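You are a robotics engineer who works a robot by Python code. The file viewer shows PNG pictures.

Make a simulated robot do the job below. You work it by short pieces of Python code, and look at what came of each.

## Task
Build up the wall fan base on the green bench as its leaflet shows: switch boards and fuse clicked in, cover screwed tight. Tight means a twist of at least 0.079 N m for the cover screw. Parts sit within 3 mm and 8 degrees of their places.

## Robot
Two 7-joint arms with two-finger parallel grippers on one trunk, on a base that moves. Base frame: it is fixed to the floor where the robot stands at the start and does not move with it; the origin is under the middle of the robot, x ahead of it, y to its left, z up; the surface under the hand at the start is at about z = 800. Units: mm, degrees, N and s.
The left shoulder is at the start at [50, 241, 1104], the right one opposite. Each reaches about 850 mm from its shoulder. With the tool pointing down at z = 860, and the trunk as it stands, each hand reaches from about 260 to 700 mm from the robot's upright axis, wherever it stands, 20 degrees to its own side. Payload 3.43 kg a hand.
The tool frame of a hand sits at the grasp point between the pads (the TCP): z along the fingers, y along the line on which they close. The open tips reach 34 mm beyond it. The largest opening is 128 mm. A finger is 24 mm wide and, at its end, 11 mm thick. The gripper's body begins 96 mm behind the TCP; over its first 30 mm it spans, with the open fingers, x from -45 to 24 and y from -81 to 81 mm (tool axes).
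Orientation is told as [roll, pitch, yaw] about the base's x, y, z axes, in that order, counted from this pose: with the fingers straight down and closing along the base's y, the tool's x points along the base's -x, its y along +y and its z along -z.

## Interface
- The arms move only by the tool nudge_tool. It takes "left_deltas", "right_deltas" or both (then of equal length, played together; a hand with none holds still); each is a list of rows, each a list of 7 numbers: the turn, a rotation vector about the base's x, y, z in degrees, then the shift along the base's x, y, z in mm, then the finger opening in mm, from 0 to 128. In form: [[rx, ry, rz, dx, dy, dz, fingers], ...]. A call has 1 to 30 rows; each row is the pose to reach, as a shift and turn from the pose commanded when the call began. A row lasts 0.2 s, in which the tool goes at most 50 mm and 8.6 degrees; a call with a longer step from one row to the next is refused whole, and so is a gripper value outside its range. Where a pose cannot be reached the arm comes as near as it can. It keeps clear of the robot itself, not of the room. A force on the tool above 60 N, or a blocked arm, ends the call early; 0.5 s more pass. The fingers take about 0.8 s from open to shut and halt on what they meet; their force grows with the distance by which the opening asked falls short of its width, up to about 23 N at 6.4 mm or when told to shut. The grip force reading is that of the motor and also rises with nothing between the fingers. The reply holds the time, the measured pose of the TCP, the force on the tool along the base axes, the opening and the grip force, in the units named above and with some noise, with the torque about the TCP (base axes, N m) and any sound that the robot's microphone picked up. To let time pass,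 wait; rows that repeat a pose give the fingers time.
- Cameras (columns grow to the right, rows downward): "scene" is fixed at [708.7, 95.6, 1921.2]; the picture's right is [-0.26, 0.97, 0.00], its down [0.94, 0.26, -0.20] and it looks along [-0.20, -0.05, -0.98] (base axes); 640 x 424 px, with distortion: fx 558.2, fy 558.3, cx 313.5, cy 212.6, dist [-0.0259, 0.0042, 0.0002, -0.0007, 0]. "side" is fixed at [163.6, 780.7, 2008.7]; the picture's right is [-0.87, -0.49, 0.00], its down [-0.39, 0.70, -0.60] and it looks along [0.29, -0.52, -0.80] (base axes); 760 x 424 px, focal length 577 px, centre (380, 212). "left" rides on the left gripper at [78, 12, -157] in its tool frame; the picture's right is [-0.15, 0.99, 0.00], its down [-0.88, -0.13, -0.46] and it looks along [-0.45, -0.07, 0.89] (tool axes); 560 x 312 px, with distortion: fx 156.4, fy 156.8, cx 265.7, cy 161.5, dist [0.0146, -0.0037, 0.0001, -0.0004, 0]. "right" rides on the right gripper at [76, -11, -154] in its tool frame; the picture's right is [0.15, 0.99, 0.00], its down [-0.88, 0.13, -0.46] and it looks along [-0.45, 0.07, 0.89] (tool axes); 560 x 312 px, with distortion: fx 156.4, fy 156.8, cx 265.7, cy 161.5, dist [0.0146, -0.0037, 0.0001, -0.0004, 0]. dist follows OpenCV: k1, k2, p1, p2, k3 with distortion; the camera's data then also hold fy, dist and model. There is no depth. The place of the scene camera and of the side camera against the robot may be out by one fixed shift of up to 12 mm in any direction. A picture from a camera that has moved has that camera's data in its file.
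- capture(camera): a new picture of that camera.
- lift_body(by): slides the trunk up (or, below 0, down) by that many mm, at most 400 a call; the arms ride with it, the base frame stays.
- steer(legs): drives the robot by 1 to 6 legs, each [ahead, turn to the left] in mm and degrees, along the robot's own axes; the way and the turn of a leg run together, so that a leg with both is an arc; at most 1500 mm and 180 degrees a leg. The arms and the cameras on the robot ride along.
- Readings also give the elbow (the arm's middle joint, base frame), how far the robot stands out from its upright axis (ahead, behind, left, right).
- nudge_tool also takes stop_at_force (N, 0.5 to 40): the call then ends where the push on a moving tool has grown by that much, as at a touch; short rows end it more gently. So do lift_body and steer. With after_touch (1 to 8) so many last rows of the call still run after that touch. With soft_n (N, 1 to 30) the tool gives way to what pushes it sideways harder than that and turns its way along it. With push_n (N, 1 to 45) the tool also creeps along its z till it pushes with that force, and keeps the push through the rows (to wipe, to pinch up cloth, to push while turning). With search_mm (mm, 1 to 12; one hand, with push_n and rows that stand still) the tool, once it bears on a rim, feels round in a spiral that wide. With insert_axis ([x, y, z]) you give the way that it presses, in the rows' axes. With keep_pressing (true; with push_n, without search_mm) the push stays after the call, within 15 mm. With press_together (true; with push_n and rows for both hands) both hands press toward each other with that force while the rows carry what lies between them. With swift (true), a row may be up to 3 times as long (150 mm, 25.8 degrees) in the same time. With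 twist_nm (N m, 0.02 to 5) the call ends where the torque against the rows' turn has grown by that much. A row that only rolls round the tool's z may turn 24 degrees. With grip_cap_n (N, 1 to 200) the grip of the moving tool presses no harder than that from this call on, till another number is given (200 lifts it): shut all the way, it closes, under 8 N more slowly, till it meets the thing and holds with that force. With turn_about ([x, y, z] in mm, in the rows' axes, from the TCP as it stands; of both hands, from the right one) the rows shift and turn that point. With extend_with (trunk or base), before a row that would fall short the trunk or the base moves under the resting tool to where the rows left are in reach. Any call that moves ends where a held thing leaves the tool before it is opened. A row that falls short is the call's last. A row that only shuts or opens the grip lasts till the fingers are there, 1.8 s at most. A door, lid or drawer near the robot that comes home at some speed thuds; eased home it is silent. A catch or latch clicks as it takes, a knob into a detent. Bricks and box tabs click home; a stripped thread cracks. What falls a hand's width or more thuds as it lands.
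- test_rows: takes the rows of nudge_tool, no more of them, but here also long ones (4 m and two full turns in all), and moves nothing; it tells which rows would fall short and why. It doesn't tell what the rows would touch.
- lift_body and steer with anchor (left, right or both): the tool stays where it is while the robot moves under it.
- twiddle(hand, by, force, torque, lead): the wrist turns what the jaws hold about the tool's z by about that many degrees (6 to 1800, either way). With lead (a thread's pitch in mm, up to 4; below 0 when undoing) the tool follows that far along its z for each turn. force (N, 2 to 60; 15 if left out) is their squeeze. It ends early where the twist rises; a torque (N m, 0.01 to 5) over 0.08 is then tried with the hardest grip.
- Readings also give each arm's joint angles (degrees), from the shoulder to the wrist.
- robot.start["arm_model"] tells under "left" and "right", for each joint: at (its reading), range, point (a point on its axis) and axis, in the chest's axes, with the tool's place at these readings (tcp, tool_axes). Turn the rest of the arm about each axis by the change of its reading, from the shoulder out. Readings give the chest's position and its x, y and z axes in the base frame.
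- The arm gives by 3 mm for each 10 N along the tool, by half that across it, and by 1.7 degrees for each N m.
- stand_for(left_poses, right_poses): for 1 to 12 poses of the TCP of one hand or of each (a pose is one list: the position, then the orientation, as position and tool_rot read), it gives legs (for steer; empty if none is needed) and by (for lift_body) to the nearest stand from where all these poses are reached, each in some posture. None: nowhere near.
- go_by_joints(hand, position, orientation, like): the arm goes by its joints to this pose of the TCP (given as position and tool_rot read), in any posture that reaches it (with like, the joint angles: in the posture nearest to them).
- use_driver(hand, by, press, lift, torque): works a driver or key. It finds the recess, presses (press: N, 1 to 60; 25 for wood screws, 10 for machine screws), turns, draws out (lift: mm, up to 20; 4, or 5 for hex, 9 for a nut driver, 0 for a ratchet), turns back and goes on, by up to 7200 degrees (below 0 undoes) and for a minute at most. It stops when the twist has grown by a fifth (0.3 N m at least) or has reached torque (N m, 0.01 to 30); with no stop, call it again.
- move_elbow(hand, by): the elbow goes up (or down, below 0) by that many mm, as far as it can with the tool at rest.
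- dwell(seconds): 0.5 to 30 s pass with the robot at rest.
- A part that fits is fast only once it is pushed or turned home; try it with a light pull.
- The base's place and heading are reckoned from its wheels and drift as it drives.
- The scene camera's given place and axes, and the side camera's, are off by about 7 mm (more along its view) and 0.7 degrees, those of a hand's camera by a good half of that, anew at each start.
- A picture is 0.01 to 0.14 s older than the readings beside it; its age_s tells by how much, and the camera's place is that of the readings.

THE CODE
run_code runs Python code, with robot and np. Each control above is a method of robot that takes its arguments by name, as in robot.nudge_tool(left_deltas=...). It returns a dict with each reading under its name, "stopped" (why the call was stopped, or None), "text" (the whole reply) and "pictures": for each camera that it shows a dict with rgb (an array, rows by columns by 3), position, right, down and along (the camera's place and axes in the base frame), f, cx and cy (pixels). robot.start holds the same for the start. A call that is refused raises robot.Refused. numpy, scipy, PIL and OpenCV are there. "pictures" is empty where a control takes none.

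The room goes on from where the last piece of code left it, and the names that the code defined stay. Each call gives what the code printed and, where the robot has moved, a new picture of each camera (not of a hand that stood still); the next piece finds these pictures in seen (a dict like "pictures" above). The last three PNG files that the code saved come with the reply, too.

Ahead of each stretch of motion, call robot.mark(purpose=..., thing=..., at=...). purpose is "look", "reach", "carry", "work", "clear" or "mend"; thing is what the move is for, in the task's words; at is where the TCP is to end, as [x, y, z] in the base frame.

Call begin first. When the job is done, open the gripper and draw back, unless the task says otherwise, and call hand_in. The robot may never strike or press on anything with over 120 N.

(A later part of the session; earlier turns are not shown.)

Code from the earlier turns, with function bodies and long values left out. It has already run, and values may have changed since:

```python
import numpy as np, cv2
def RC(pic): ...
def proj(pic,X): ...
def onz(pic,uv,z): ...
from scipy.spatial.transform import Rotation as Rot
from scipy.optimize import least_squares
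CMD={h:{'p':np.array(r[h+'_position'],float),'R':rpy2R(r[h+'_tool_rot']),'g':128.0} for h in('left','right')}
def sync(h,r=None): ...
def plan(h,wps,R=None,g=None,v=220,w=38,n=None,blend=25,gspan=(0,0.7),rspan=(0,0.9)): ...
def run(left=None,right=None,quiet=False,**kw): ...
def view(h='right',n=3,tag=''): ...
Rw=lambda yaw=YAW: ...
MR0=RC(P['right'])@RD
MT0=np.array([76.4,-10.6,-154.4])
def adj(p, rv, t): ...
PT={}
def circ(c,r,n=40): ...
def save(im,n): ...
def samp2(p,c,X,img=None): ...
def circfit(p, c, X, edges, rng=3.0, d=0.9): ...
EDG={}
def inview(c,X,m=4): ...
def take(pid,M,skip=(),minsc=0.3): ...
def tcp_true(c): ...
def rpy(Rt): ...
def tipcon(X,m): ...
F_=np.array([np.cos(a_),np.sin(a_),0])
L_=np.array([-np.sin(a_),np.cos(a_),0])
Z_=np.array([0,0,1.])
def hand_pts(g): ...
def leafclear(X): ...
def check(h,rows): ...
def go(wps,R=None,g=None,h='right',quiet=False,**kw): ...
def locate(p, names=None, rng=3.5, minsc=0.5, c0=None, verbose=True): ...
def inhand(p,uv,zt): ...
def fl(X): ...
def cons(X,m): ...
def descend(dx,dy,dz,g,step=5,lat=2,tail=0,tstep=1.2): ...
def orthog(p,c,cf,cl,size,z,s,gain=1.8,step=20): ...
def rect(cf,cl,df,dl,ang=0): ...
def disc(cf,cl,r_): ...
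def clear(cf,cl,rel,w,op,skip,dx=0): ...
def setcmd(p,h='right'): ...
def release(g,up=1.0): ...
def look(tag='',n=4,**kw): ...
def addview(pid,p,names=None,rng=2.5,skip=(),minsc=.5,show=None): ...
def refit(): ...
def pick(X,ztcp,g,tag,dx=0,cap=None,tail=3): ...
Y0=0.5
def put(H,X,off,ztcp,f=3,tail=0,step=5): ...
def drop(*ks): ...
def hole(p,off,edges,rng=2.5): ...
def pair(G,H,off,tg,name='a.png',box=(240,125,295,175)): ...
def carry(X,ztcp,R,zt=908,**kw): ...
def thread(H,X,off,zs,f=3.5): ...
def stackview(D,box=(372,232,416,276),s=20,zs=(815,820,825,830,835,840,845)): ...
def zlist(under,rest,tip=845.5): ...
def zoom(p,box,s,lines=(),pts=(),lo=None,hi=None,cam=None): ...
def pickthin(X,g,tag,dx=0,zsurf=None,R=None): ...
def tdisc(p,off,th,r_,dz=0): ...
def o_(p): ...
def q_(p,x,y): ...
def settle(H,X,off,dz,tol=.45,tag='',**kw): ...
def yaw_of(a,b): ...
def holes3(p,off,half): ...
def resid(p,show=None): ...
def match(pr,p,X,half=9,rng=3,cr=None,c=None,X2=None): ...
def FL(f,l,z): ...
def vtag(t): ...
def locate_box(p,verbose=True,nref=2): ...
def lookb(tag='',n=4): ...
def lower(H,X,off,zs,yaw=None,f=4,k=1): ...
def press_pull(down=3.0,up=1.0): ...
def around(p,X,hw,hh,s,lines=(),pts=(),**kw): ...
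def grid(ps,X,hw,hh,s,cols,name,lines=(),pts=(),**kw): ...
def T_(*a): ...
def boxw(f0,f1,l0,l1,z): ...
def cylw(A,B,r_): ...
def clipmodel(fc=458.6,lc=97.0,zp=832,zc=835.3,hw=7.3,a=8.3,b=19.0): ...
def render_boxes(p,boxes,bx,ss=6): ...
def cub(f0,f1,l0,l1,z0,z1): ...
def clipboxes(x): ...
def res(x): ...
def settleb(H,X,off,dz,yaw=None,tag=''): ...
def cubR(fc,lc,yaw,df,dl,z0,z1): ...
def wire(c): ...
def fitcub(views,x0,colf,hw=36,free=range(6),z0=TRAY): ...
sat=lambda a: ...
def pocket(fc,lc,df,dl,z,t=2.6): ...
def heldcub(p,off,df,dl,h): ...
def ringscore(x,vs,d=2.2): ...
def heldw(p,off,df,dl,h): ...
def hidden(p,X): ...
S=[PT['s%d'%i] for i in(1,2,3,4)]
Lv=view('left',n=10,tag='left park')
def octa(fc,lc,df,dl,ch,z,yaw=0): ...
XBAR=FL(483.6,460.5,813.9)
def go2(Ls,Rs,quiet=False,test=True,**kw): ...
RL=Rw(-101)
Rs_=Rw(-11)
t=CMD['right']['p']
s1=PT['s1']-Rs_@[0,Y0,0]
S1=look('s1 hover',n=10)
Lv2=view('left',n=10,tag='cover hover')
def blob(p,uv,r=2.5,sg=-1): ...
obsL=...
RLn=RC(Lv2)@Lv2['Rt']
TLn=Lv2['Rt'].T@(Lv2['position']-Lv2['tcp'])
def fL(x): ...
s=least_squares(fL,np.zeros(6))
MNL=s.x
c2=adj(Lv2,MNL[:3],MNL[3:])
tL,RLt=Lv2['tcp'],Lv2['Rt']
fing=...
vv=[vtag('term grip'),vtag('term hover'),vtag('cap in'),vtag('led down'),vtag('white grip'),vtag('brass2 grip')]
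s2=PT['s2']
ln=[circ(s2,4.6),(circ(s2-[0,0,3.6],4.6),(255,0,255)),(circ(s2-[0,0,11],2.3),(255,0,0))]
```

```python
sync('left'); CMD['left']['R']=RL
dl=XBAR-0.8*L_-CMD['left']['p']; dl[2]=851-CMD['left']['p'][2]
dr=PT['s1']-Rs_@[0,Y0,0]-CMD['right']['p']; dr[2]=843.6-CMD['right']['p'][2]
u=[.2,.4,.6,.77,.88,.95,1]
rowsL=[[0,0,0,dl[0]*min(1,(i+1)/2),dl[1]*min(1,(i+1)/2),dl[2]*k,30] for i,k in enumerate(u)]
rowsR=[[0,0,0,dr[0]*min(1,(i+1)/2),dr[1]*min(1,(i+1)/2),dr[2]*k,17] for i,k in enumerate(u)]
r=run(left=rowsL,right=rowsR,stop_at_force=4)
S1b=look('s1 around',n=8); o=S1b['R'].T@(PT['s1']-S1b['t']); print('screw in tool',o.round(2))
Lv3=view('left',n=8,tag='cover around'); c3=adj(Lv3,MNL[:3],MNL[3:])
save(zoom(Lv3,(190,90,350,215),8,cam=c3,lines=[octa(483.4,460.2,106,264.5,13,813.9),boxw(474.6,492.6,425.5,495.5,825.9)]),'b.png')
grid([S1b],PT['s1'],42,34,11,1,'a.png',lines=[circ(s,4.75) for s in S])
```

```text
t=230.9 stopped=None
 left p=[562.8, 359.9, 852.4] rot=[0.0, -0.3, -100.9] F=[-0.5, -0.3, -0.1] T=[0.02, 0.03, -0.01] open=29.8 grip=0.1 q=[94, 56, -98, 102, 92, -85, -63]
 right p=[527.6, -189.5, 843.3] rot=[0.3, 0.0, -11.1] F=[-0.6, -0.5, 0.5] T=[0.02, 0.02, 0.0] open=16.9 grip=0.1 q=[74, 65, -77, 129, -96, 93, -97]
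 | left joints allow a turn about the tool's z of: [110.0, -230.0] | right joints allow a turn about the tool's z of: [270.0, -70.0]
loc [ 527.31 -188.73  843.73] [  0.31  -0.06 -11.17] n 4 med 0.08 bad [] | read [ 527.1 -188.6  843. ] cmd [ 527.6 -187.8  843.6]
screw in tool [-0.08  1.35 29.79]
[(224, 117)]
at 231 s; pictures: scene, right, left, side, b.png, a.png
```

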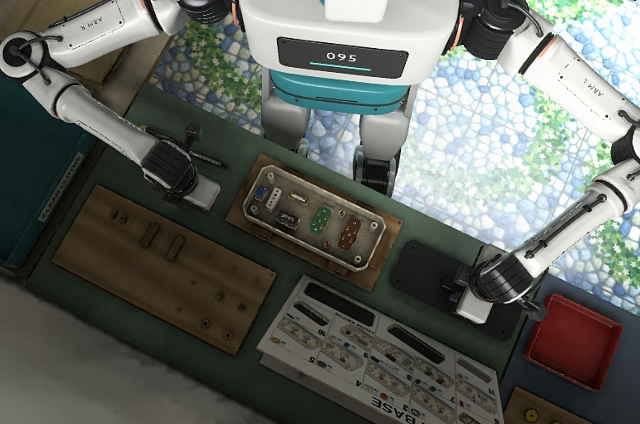

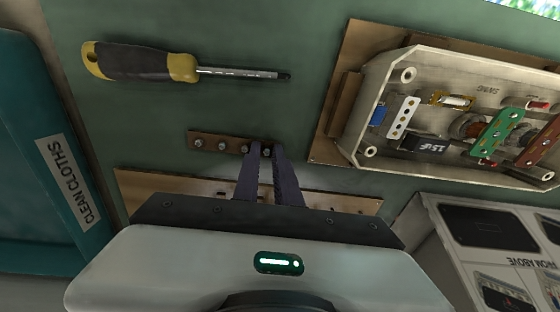

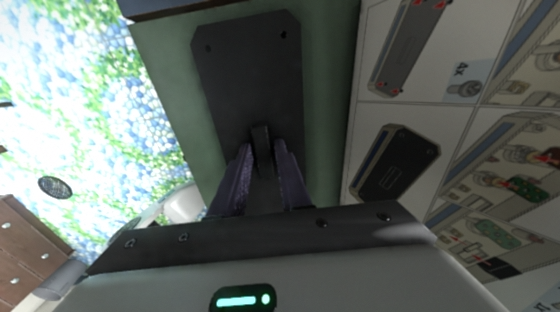

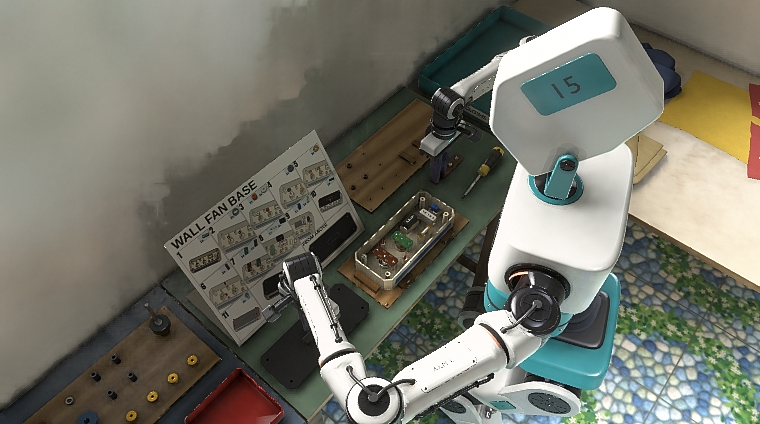

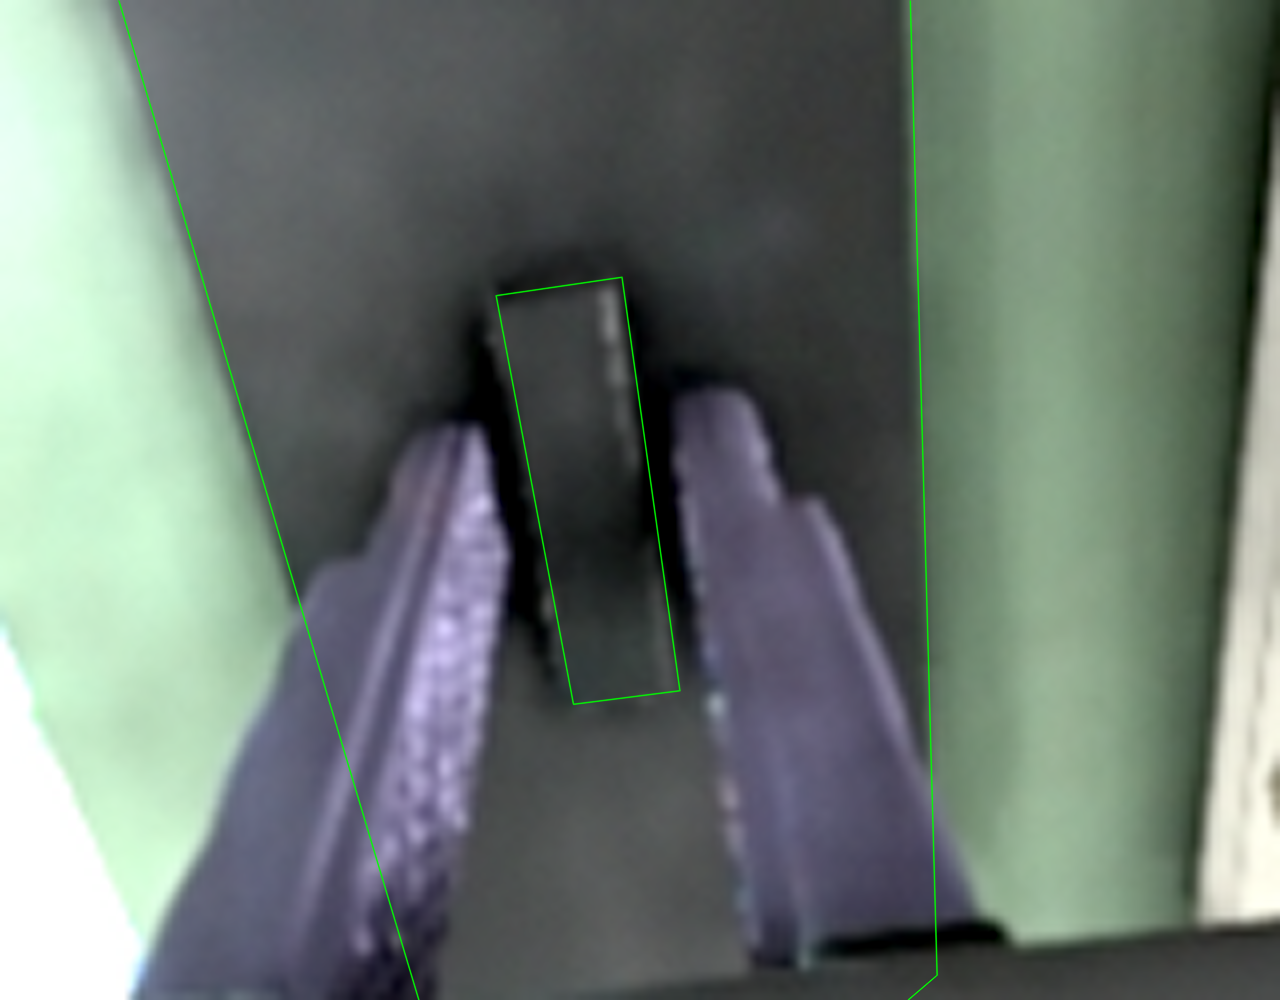

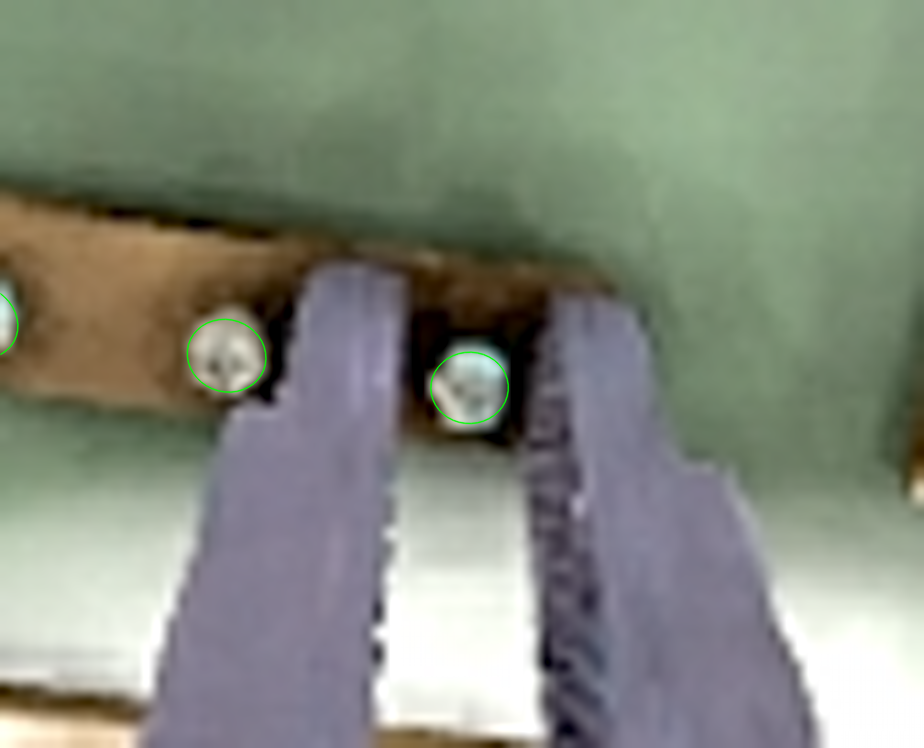

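```python
a=-0.7*F_+[0,0,-.8]; b=0.8*L_
r=run(left=[[0,0,0,*a,26],[0,0,0,*a,0],[0,0,0,*a,0]],right=[[0,0,0,*b,14],[0,0,0,*b,0],[0,0,0,*b,0]])
drop('s1')
S1c=look('s1 grip',n=10); os_=hole(S1c,S1c['R'].T@(PT['s1']-S1c['t']),EDG['s1']); 
grid([S1c],PT['s1'],30,24,14,1,'a.png',lines=[circ(s,4.75) for s in S])
Lv4=view('left',n=10,tag='cover grip')
```

```text
t=232.0 stopped=None
 left p=[561.6, 359.3, 851.2] rot=[0.0, -0.3, -100.9] F=[-1.0, 0.1, 0.0] T=[0.01, -0.04, 0.01] open=17.3 grip=23.1 q=[94, 56, -98, 103, 91, -85, -63]
 right p=[527.4, -188.4, 844.2] rot=[0.3, 0.0, -11.1] F=[0.0, 0.5, 0.7] T=[0.02, 0.01, -0.01] open=8.0 grip=23.0 q=[74, 64, -77, 129, -96, 93, -97]
 | left_mean force: [0.07, 0.05, 0.07] | right_mean force: [0.43, -0.08, -0.28] | left joints allow a turn about the tool's z of: [110.0, -230.0] | right joints allow a turn about the tool's z of: [270.0, -70.0]
loc [ 526.71 -187.28  843.68] [  0.33  -0.12 -11.23] n 3 med 0.13 bad ['s3'] | read [ 527.2 -188.5  842.9] cmd [ 527.5 -187.9  843.7]
hole in tool [-0.75  0.07 29.74] score 0.4
[(235, 128)]
at 232 s; pictures: scene, right, left, side, a.png
```

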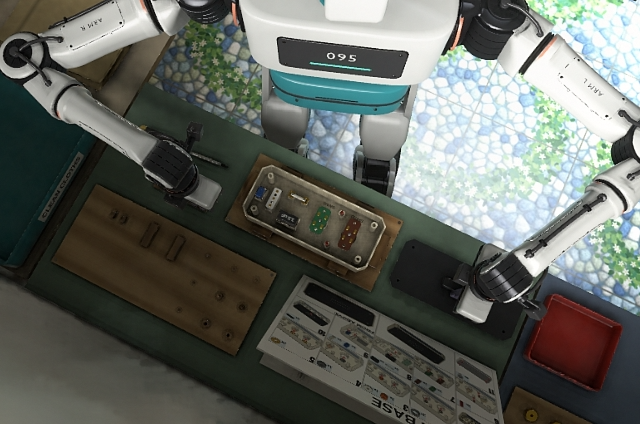

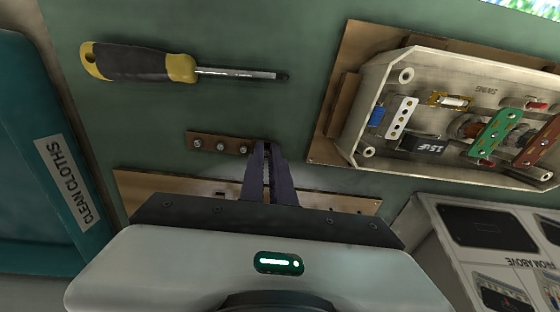

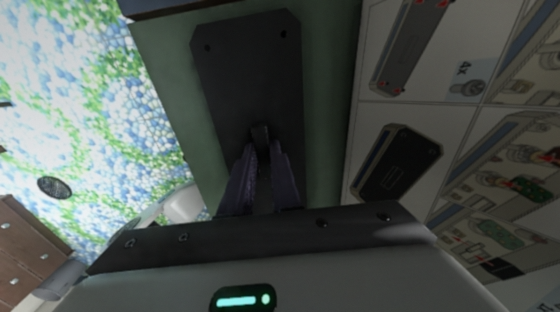

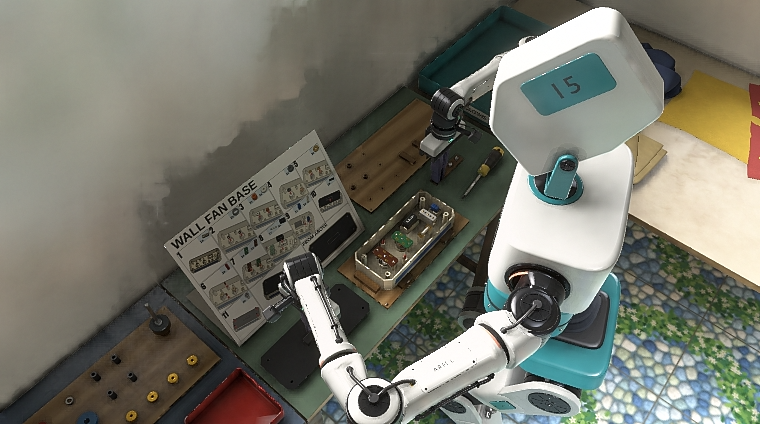

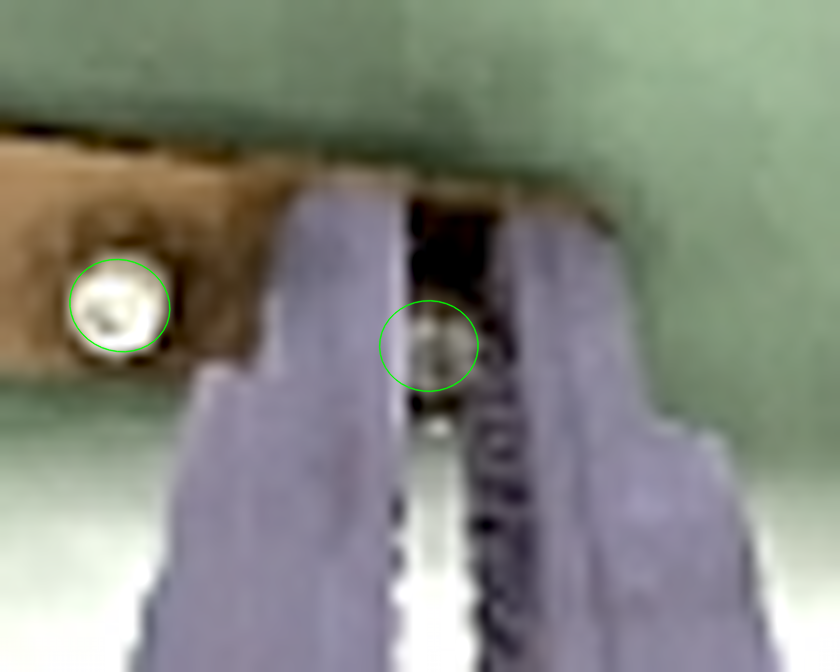

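```python
sync('left'); CMD['left']['R']=RL
tl=CMD['left']['p']; t=CMD['right']['p']
dC=FL(0.2,-318.5,0)
robot.mark(purpose='carry',thing='cover',at=(tl+dC+[0,0,39.3]).round(1).tolist())
WAIT=FL(520.6,-30,900)
go2(dict(wps=[tl+[0,0,80],tl+dC+[0,0,80],tl+dC+[0,0,64]],R=RL,g=0,v=170,blend=14),
    dict(wps=[t+[0,0,56],WAIT],R=Rs_,g=0,blend=22))
C1=view('right',n=10,tag='cover over'); Lv5=view('left',n=10,tag='cover over L')
save(cv2.resize(C1['rgb'],None,fx=2.5,fy=2.5,interpolation=cv2.INTER_CUBIC),'a.png')
save(zoom(Lv5,(140,0,400,200),5,cam=Lv5),'b.png')
```

```text
rows 18 leaflet clearance (np.float64(88.0), np.float64(136.2))
t=235.9 stopped=None
 left p=[502.4, 47.2, 916.0] rot=[0.0, -0.1, -100.9] F=[0.5, 0.4, -1.2] T=[-0.01, 0.0, 0.01] open=17.3 grip=23.0 q=[102, 12, -93, 106, 101, -86, -16]
 right p=[505.8, -130.3, 899.2] rot=[0.3, 0.0, -11.2] F=[-0.5, 0.8, -0.5] T=[0.0, 0.01, 0.02] open=8.0 grip=23.2 q=[82, 53, -75, 131, -88, 100, -83]
 | left joints allow a turn about the tool's z of: [150.0, -220.0] | right joints allow a turn about the tool's z of: [250.0, -90.0]
at 236 s; pictures: scene, right, left, side, a.png, b.png
```

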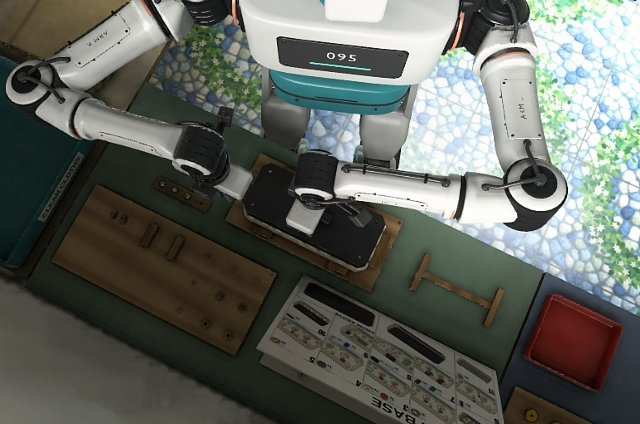

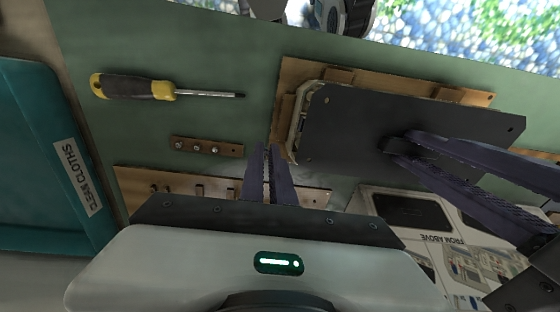

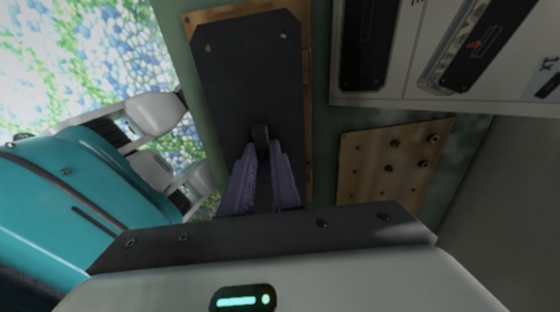

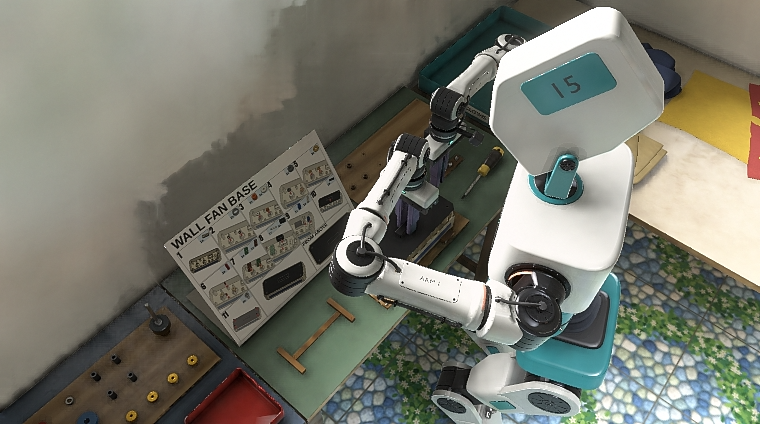

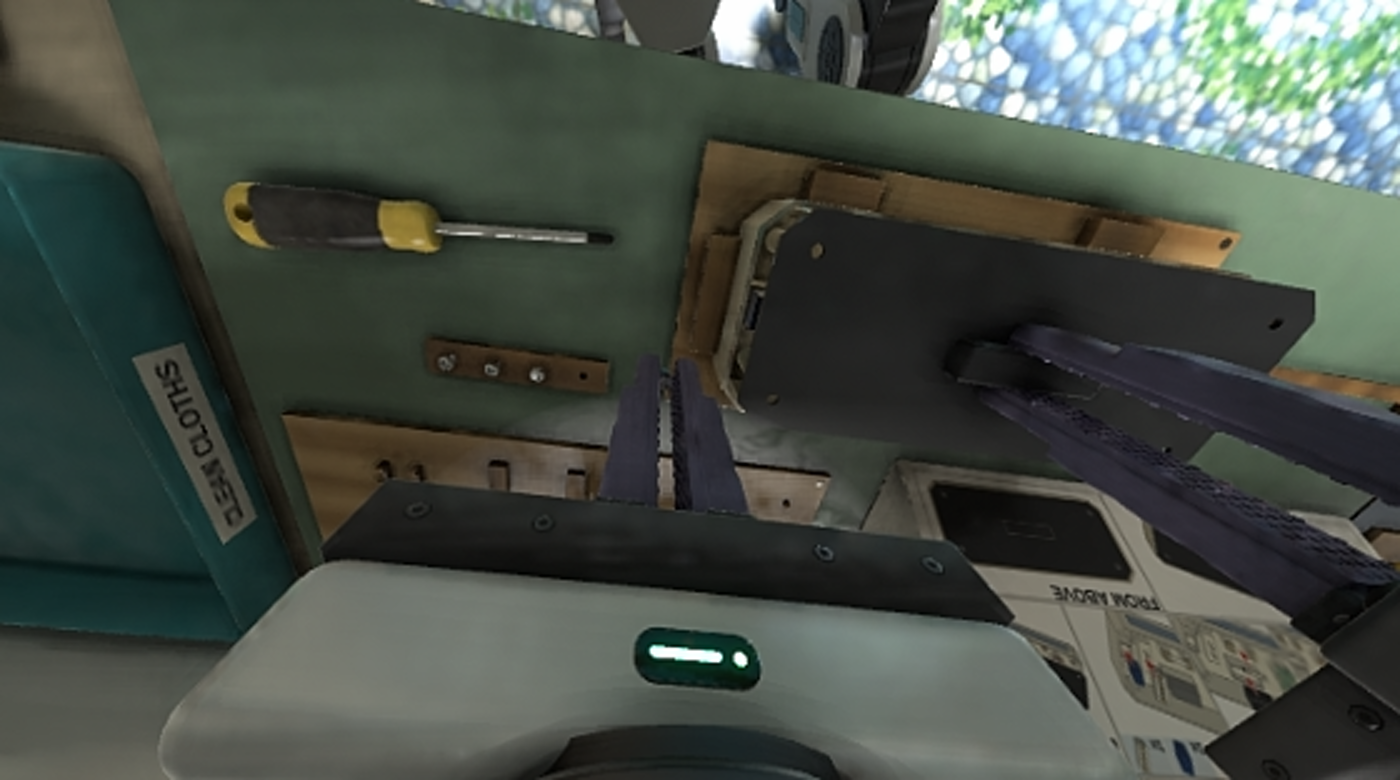

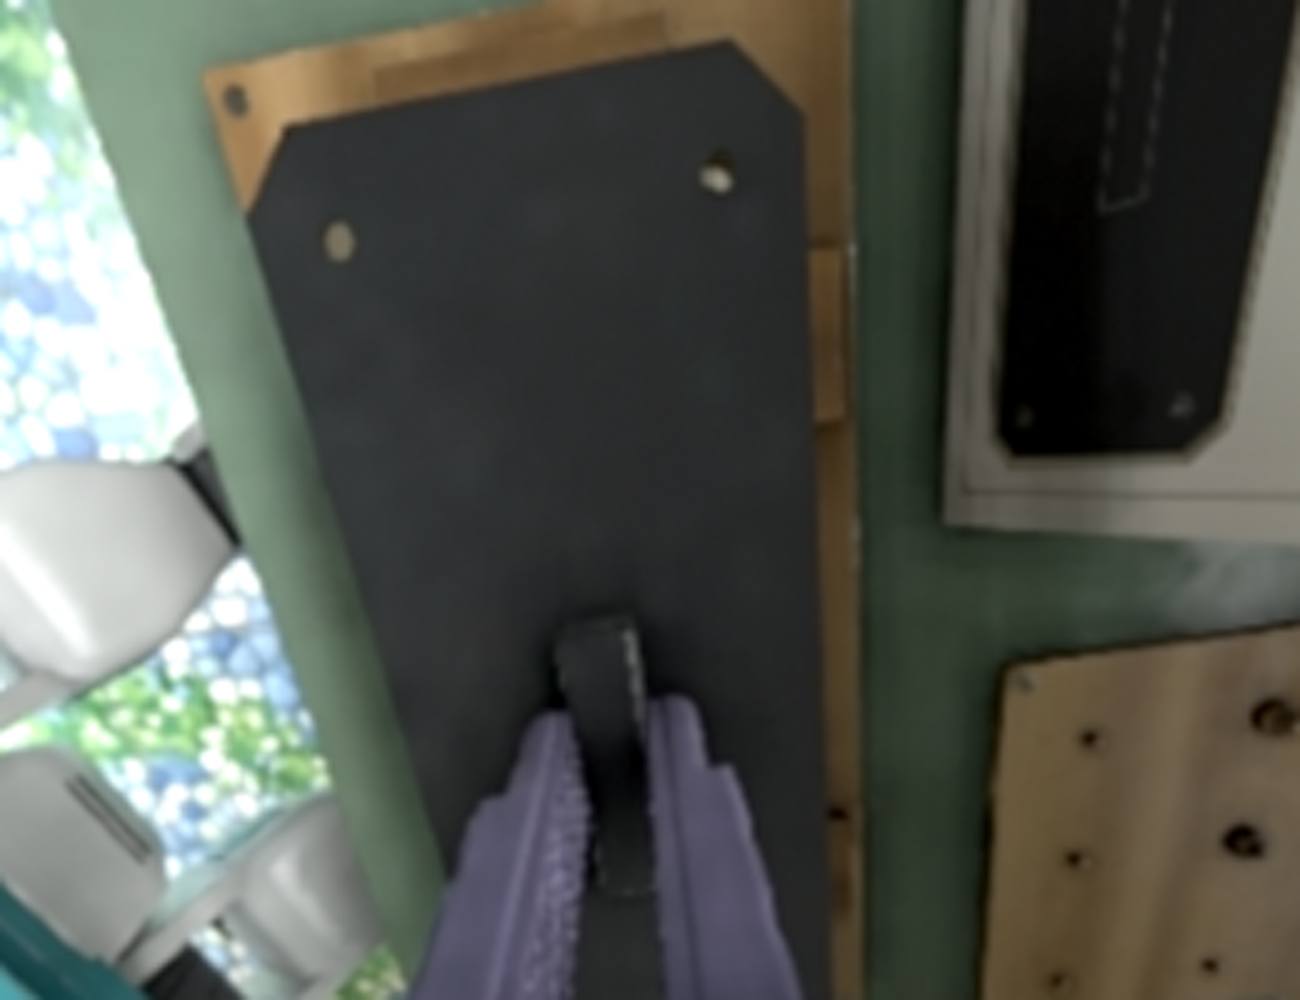

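```python
drop('cFR','cNR')
# where the base stands on the bench now
for tg in('s1 hover','s1 around','s1 grip'):
    p=vtag(tg); out=[]
    for k in('bFR','bNR','bFL'):
        if inview(p['cam'],PT[k],6):
            X,sc_=circfit(p,p['cam'],PT[k],EDG[k],4); out.append((k,fl(X-PT[k])[:2].round(2).tolist(),round(sc_,2)))
    print(tg,out)
locate(C1)
HO={'NR':(-37,-114),'FR':(37,-114),'FL':(37,114),'NL':(-37,114)}
def cov(x,k): # x: f,l,z,yaw,tilt about f,tilt about l
    R=Rot.from_rotvec(x[3]*Z_+x[4]*F_+x[5]*L_,degrees=True).as_matrix(); return FL(*x[:3])+R@(HO[k][0]*F_+HO[k][1]*L_)
uv={'NR':blob(C1,(326.5,99.8),2.5,1),'FR':blob(C1,(308.9,159.3),2,1),'NL':blob(C1,(509.8,129.2),2.5,-1),'FL':blob(C1,(466.2,179.7),1.8,-1)}
print(uv)
s=least_squares(lambda x:np.r_[np.concatenate([(proj(C1['cam'],cov(x,k))-u)/.25 for k,u in uv.items()]),(x[2]-878.5)/1.5,x[4:]/.3],[483.6,141.7,878.5,0,0,0]); print(s.x.round(2),(s.fun[:8]*.25).round(2))
ln=[octa(s.x[0],s.x[1],106,264.5,13,s.x[2],s.x[3]),(octa(483.65,141.7,108.5,266.5,13,853),(255,0,255)),(octa(483.65,141.7,115,273.5,15,853),(255,0,255))]
save(zoom(C1,(270,65,540,200),5,lines=ln),'a.png')
```

```text
s1 hover [('bFR', [0.9, -0.67], np.float64(0.91)), ('bNR', [0.81, -0.55], np.float64(0.77)), ('bFL', [0.94, -0.25], np.float64(0.84))]
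s1 around [('bFR', [0.9, -0.17], np.float64(0.92)), ('bNR', [0.6, -0.24], np.float64(0.77)), ('bFL', [1.03, 0.81], np.float64(0.86))]
s1 grip [('bFR', [0.91, -0.46], np.float64(0.91)), ('bNR', [0.58, -0.32], np.float64(0.77)), ('bFL', [1.31, 0.65], np.float64(0.83))]
loc [ 505.9  -128.99  898.43] [  0.27   0.02 -11.21] n 3 med 0.13 bad [] | read [ 505.3 -130.6  899.6] cmd [ 505.3 -128.8  900. ]
{'NR': array([326.48896619,  99.71733253]), 'FR': array([308.25518395, 158.7662408 ]), 'NL': array([509.881701  , 129.36816533]), 'FL': array([466.90696189, 179.71667234])}
[ 4.8311e+02  1.4193e+02  8.7748e+02  4.0000e-02  5.5000e-01 -1.7000e-01] [-0.03 -0.09  0.29  0.23  0.22 -0.53 -0.51  0.52]
at 236 s; pictures: a.png
```

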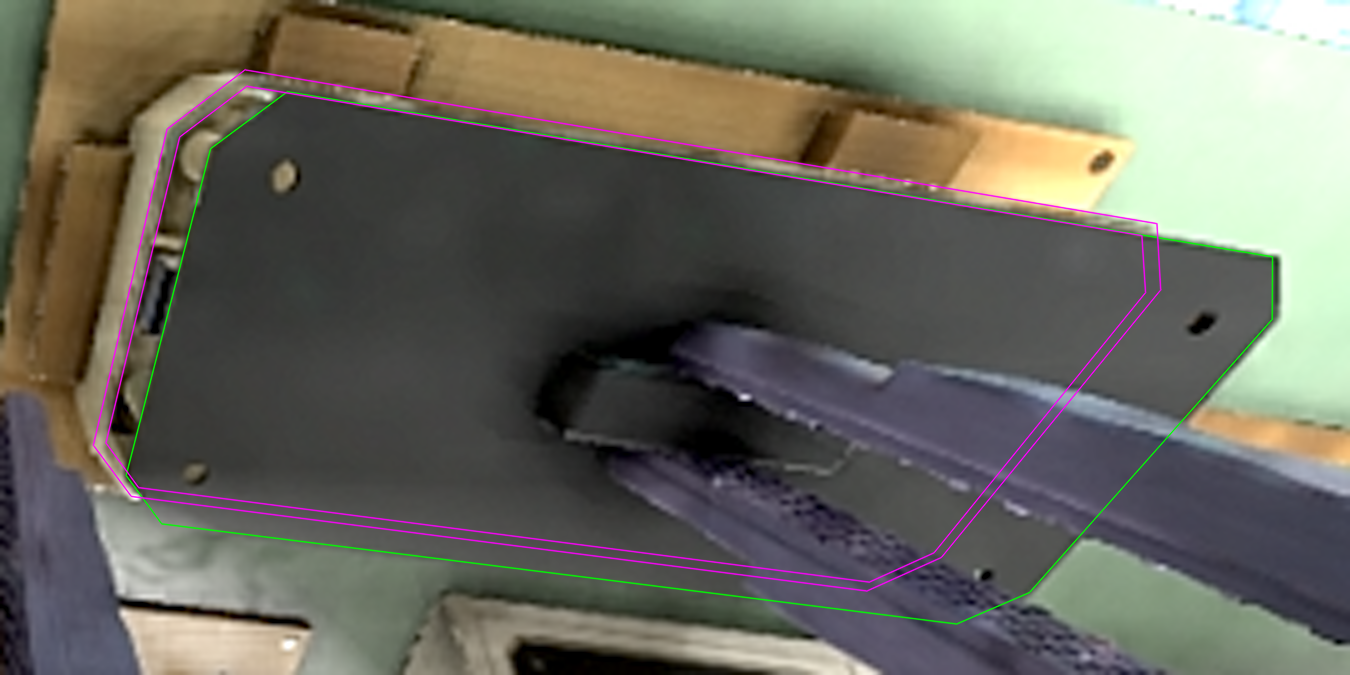

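```python
d=FL(1.4,-0.5,0)
r=run(left=[[0,0,0,d[0],d[1],z,0] for z in(-4.5,-9,-13,-16,-18.3)],stop_at_force=4)
C2=view('right',n=10,tag='cover near'); C2['cam']=C1['cam']; Lv6=view('left',n=10,tag='cover near L')
x0=s.x+[1.4,-.5,-18.3,0,0,0]
locate(C2)
uv={k:blob(C2,proj(C2['cam'],cov(x0,k)),r_,sg) for k,r_,sg in(('NR',2.3,1),('FR',2,1),('NL',2.3,-1),('FL',1.8,-1))}
s=least_squares(lambda x:np.r_[np.concatenate([(proj(C2['cam'],cov(x,k))-u)/.25 for k,u in uv.items()]),(x[2]-x0[2])/1.5,x[4:]/.3],x0); print(s.x.round(2),(s.fun[:8]*.25).round(2))
ln=[octa(s.x[0],s.x[1],106,264.5,13,s.x[2],s.x[3]),(octa(484.5,141.4,108.5,266.5,13,853),(255,0,255)),(octa(484.5,141.4,115,273.5,15,853),(255,0,255))]
save(zoom(C2,(270,65,510,200),5,lines=ln),'a.png')
save(zoom(C2,(275,70,375,180),10),'b.png')
save(zoom(Lv6,(175,0,325,110),8,cam=Lv6),'c.png')
```

```text
t=237.2 stopped=None
 left p=[502.2, 47.0, 895.8] rot=[0.0, -0.1, -100.9] F=[-0.2, 0.0, -1.7] T=[0.0, 0.03, 0.02] open=17.3 grip=23.1 q=[100, 12, -95, 106, 99, -85, -16]
 | left joints allow a turn about the tool's z of: [150.0, -220.0]
loc [ 505.82 -129.    898.55] [  0.27   0.03 -11.18] n 3 med 0.12 bad [] | read [ 505.3 -130.7  899.5] cmd [ 505.3 -128.8  900. ]
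[ 4.8363e+02  1.4254e+02  8.5665e+02  1.0000e-02  1.6000e+00 -8.0000e-02] [ 0.83 -0.35 -0.71  0.89 -0.   -0.47 -0.27  0.1 ]
at 237 s; pictures: scene, left, side, a.png, b.png, c.png
```

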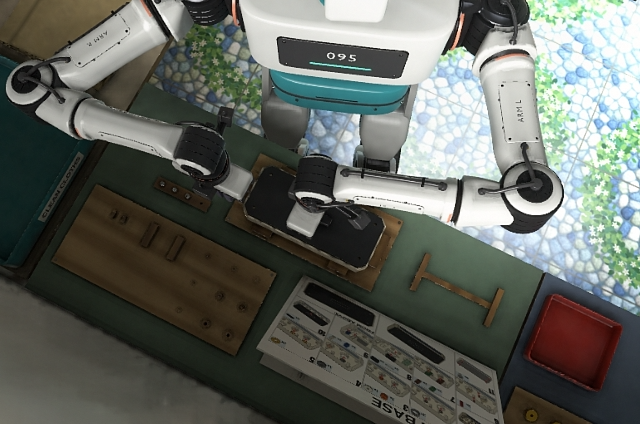

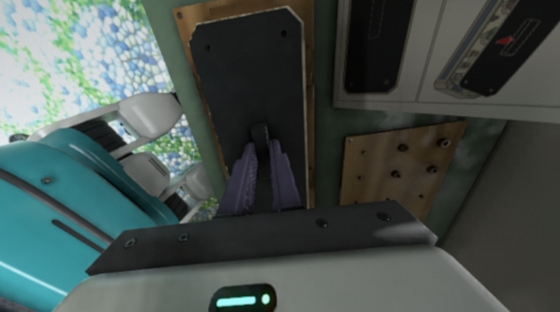

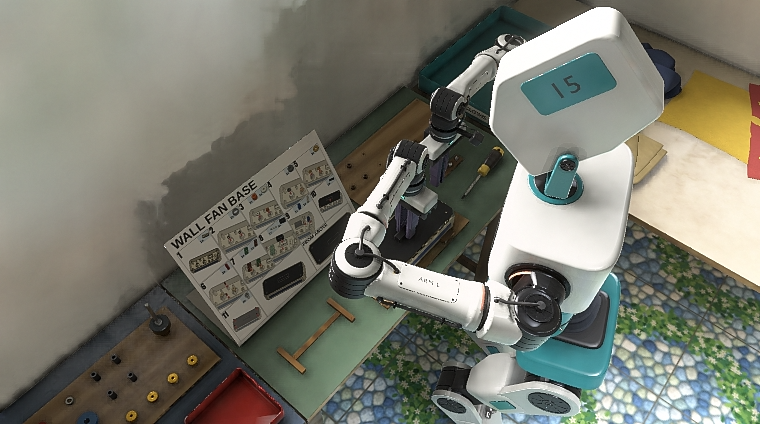

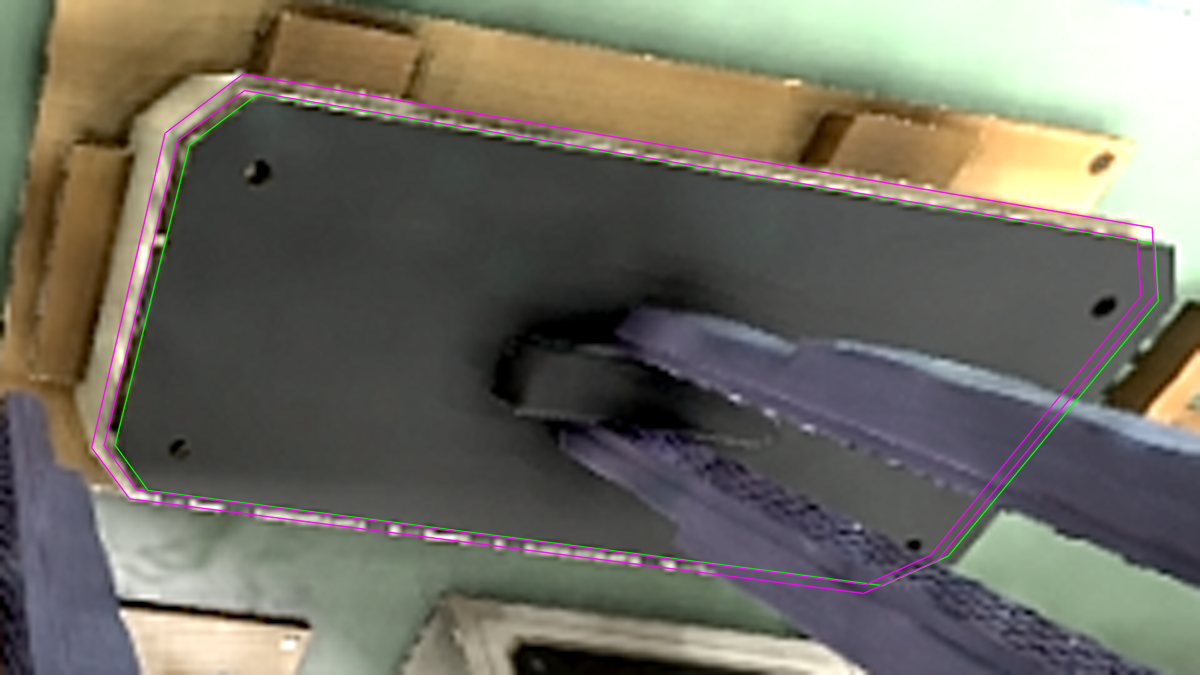

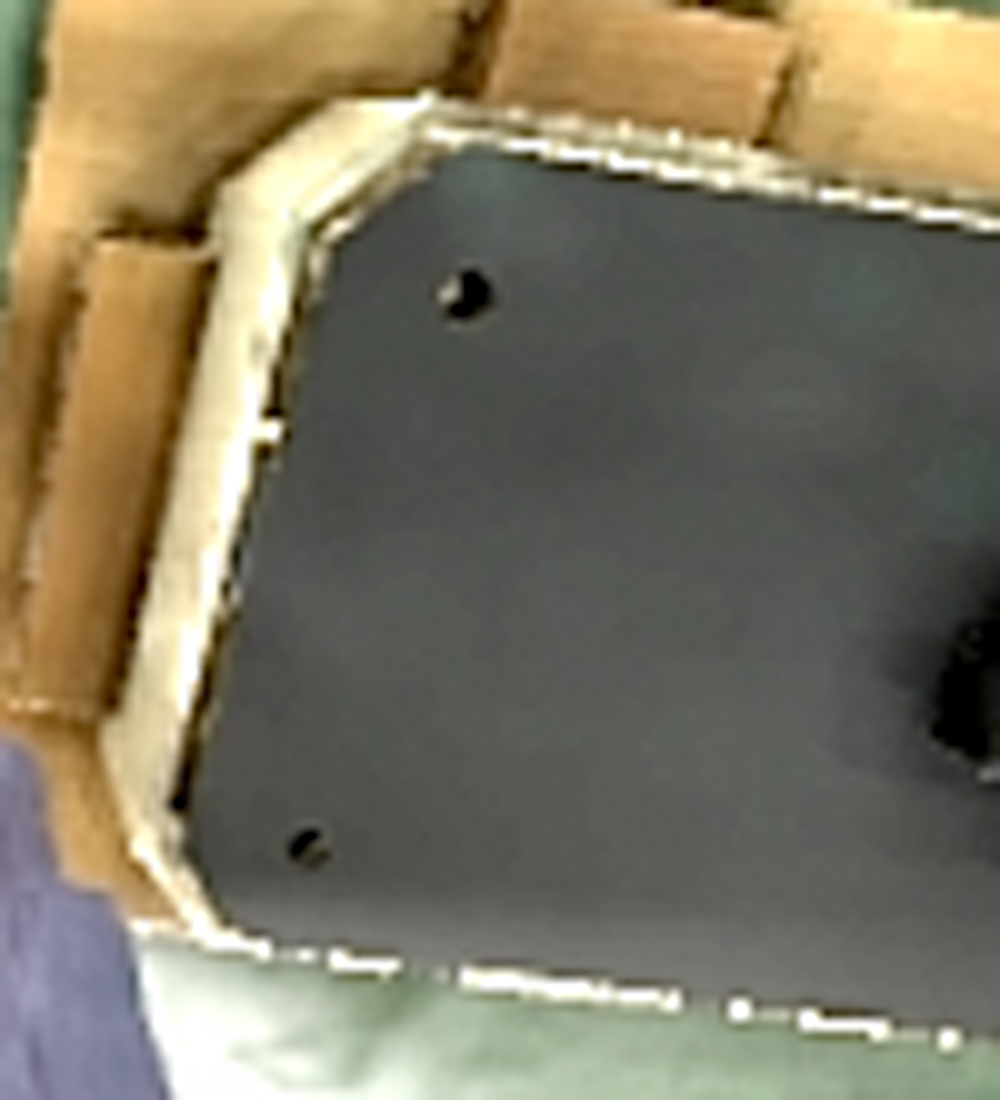

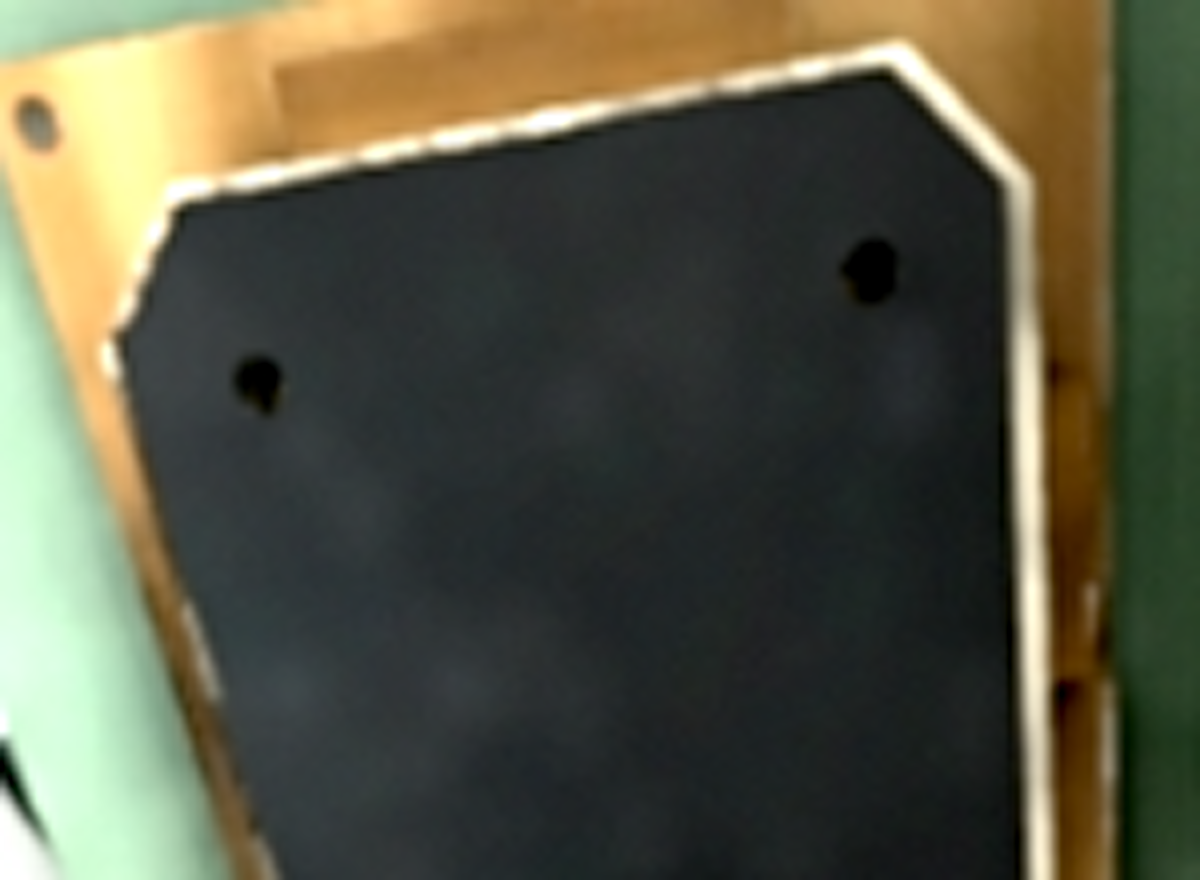

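```python
uv['NR']=np.array([321.0,98.8]); uv['FR']=np.array([305.3,154.2])
s=least_squares(lambda x:np.r_[np.concatenate([(proj(C2['cam'],cov(x,k))-u)/.25 for k,u in uv.items()]),(x[2]-858)/1,x[4:]/.3],x0); print(s.x.round(2),(s.fun[:8]*.25).round(2))
c6=adj(Lv6,MNL[:3],MNL[3:])
for k,u in(('NL',(175+258/8-.5,381/8-.5)),('FL',(175+872/8-.5,271/8-.5))): print(k,fl(onz(c6,np.array(u),858.5)))
def prof(p,c,A,n,z,ts,w):
    P=np.array([[A+n*t+np.cross(Z_,n)*u for u in np.linspace(-w,w,15)] for t in ts]); P[...,2]=z
    return samp2(p,c,P,p['rgbf'].mean(2)).mean(1)
import matplotlib; matplotlib.use('Agg'); import matplotlib.pyplot as plt
ts=np.arange(-8,10,.2)
fig,ax=plt.subplots(2,3,figsize=(13,7))
for i,(p,c,items) in enumerate([(Lv6,c6,[(FL(431.5,240,0),-F_,'near'),(FL(537.5,240,0),F_,'far'),(FL(484.5,273.6,0),L_,'left')]),(C2,C2['cam'],[(FL(431.5,45,0),-F_,'near'),(FL(537.5,45,0),F_,'far'),(FL(484.5,9.2,0),-L_,'right')])]):
    for j,(A,n,nm) in enumerate(items):
        ax[i,j].plot(ts,prof(p,c,A,n,858.3,ts,12),label='cover plane'); ax[i,j].plot(ts,prof(p,c,A,n,853,ts,12),label='rim plane'); ax[i,j].set_title(nm); ax[i,j].grid(); ax[i,j].set_xticks(range(-8,10,2))
ax[0,0].legend(); plt.savefig('a.png',dpi=90)
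```

```text
[ 4.8387e+02  1.4207e+02  8.5947e+02  9.0000e-02  4.0000e-01 -9.0000e-02] [ 0.15  0.17  0.02 -0.11  0.02 -0.37 -0.23  0.27]
NL [446.47146084 257.97719382 858.5       ]
FL [521.57402906 258.03838059 858.5       ]
Traceback (most recent call last):
  File "code122", line 8, in <module>
    import matplotlib; matplotlib.use('Agg'); import matplotlib.pyplot as plt
    ^^^^^^^^^^^^^^^^^
ModuleNotFoundError: No module named 'matplotlib'
at 237 s; pictures: none, as the robot has not moved
```

```python
def prof(p,c,A,n,z,ts,w):
    P=np.array([[A+n*t+np.cross(Z_,n)*u for u in np.linspace(-w,w,15)] for t in ts]); P[...,2]=z
    return samp2(p,c,P,p['rgbf'].mean(2)).mean(1)
ts=np.arange(-5,9,.75); print('t',ts)
np.set_printoptions(linewidth=200,suppress=True)
for i,(p,c,items) in enumerate([(Lv6,c6,[(FL(431.5,240,0),-F_,'near'),(FL(537.5,240,0),F_,'far'),(FL(484.5,273.6,0),L_,'left')]),(C2,C2['cam'],[(FL(431.5,45,0),-F_,'near'),(FL(537.5,45,0),F_,'far'),(FL(484.5,9.2,0),-L_,'right')])]):
    for j,(A,n,nm) in enumerate(items):
        print(i,nm,'cover',prof(p,c,A,n,858.8,ts,12).round(0).astype(int)); print(i,nm,'rim  ',prof(p,c,A,n,853,ts,12).round(0).astype(int))
```

```text
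t [-5.   -4.25 -3.5  -2.75 -2.   -1.25 -0.5   0.25  1.    1.75  2.5   3.25
  4.    4.75  5.5   6.25  7.    7.75  8.5 ]
0 near cover [32 32 32 32 32 32 32 34 37 41 45 47 48 47 47 49 54 59 63]
0 near rim   [31 31 32 32 32 32 32 32 32 33 35 38 42 45 47 47 47 46 49]
0 far cover [23 22 22 22 22 23 33 53 73 83 80 64 43 31 28 29 29 30 30]
0 far rim   [23 23 23 22 22 22 22 26 40 60 78 84 78 60 41 30 28 29 29]
0 left cover [28 28 28 28 28 28 28 27 29 53 87 86 63 55 54 53 52 52 51]
0 left rim   [28 28 28 28 28 28 28 28 28 27 29 49 84 89 67 55 54 54 52]
1 near cover [31 31 31 31 31 29 33 58 81 72 61 64 65 54 43 42 44 46 46]
1 near rim   [32 32 32 31 31 29 30 50 79 78 61 60 65 59 47 42 44 45 46]
1 far cover [40 41 42 42 43 46 55 67 72 67 57 51 49 50 52 54 55 57 58]
1 far rim   [37 38 39 40 41 41 42 42 43 47 57 68 71 65 55 50 49 51 52]
1 right cover [30 30 30 30 30 31 32 32 34 45 67 88 98 95 87 80 76 74 72]
1 right rim   [30 30 30 31 32 32 34 44 65 86 97 96 88 81 77 74 73 71 68]
at 237 s; pictures: none, as the robot has not moved
```

```python
d=FL(0.6,-0.8,0)
r=run(left=[[0,0,0,d[0],d[1],z,0] for z in(-.3,-1.2,-2.4,-3.6,-4.8,-6,-7.2,-8.4,-9.6,-11)],stop_at_force=6)
C3=view('right',n=10,tag='cover on'); locate(C3); Lv7=view('left',n=10,tag='cover on L')
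ln=[(octa(484.5,141.4,108.5,266.5,13,853),(255,0,255))]
save(zoom(C3,(270,65,510,200),5),'a.png')
save(zoom(Lv7,(175,0,325,110),8,cam=Lv7),'c.png')
```

```text
t=240.0 stopped=stopped in row 10 (left hand): the force on the tool changed by as much as was asked; the commanded pose now lies on the row's line, as far along as the tool got
 left p=[503.8, 45.7, 889.1] rot=[0.0, -0.2, -100.9] F=[0.3, -0.6, 0.1] T=[0.0, -0.05, -0.04] open=17.3 grip=23.5 q=[100, 12, -96, 106, 98, -84, -16]
 | left joints allow a turn about the tool's z of: [150.0, -190.0] | stopped in row 10 (left hand): the force on the tool changed by as much as was asked; the commanded pose now lies on the row's line, as far along as the tool got
loc [ 505.43 -128.81  899.44] [  0.25   0.04 -11.17] n 3 med 0.11 bad [] | read [ 505.1 -130.7  899.5] cmd [ 505.3 -128.8  900. ]
at 240 s; pictures: scene, left, side, a.png, c.png
```

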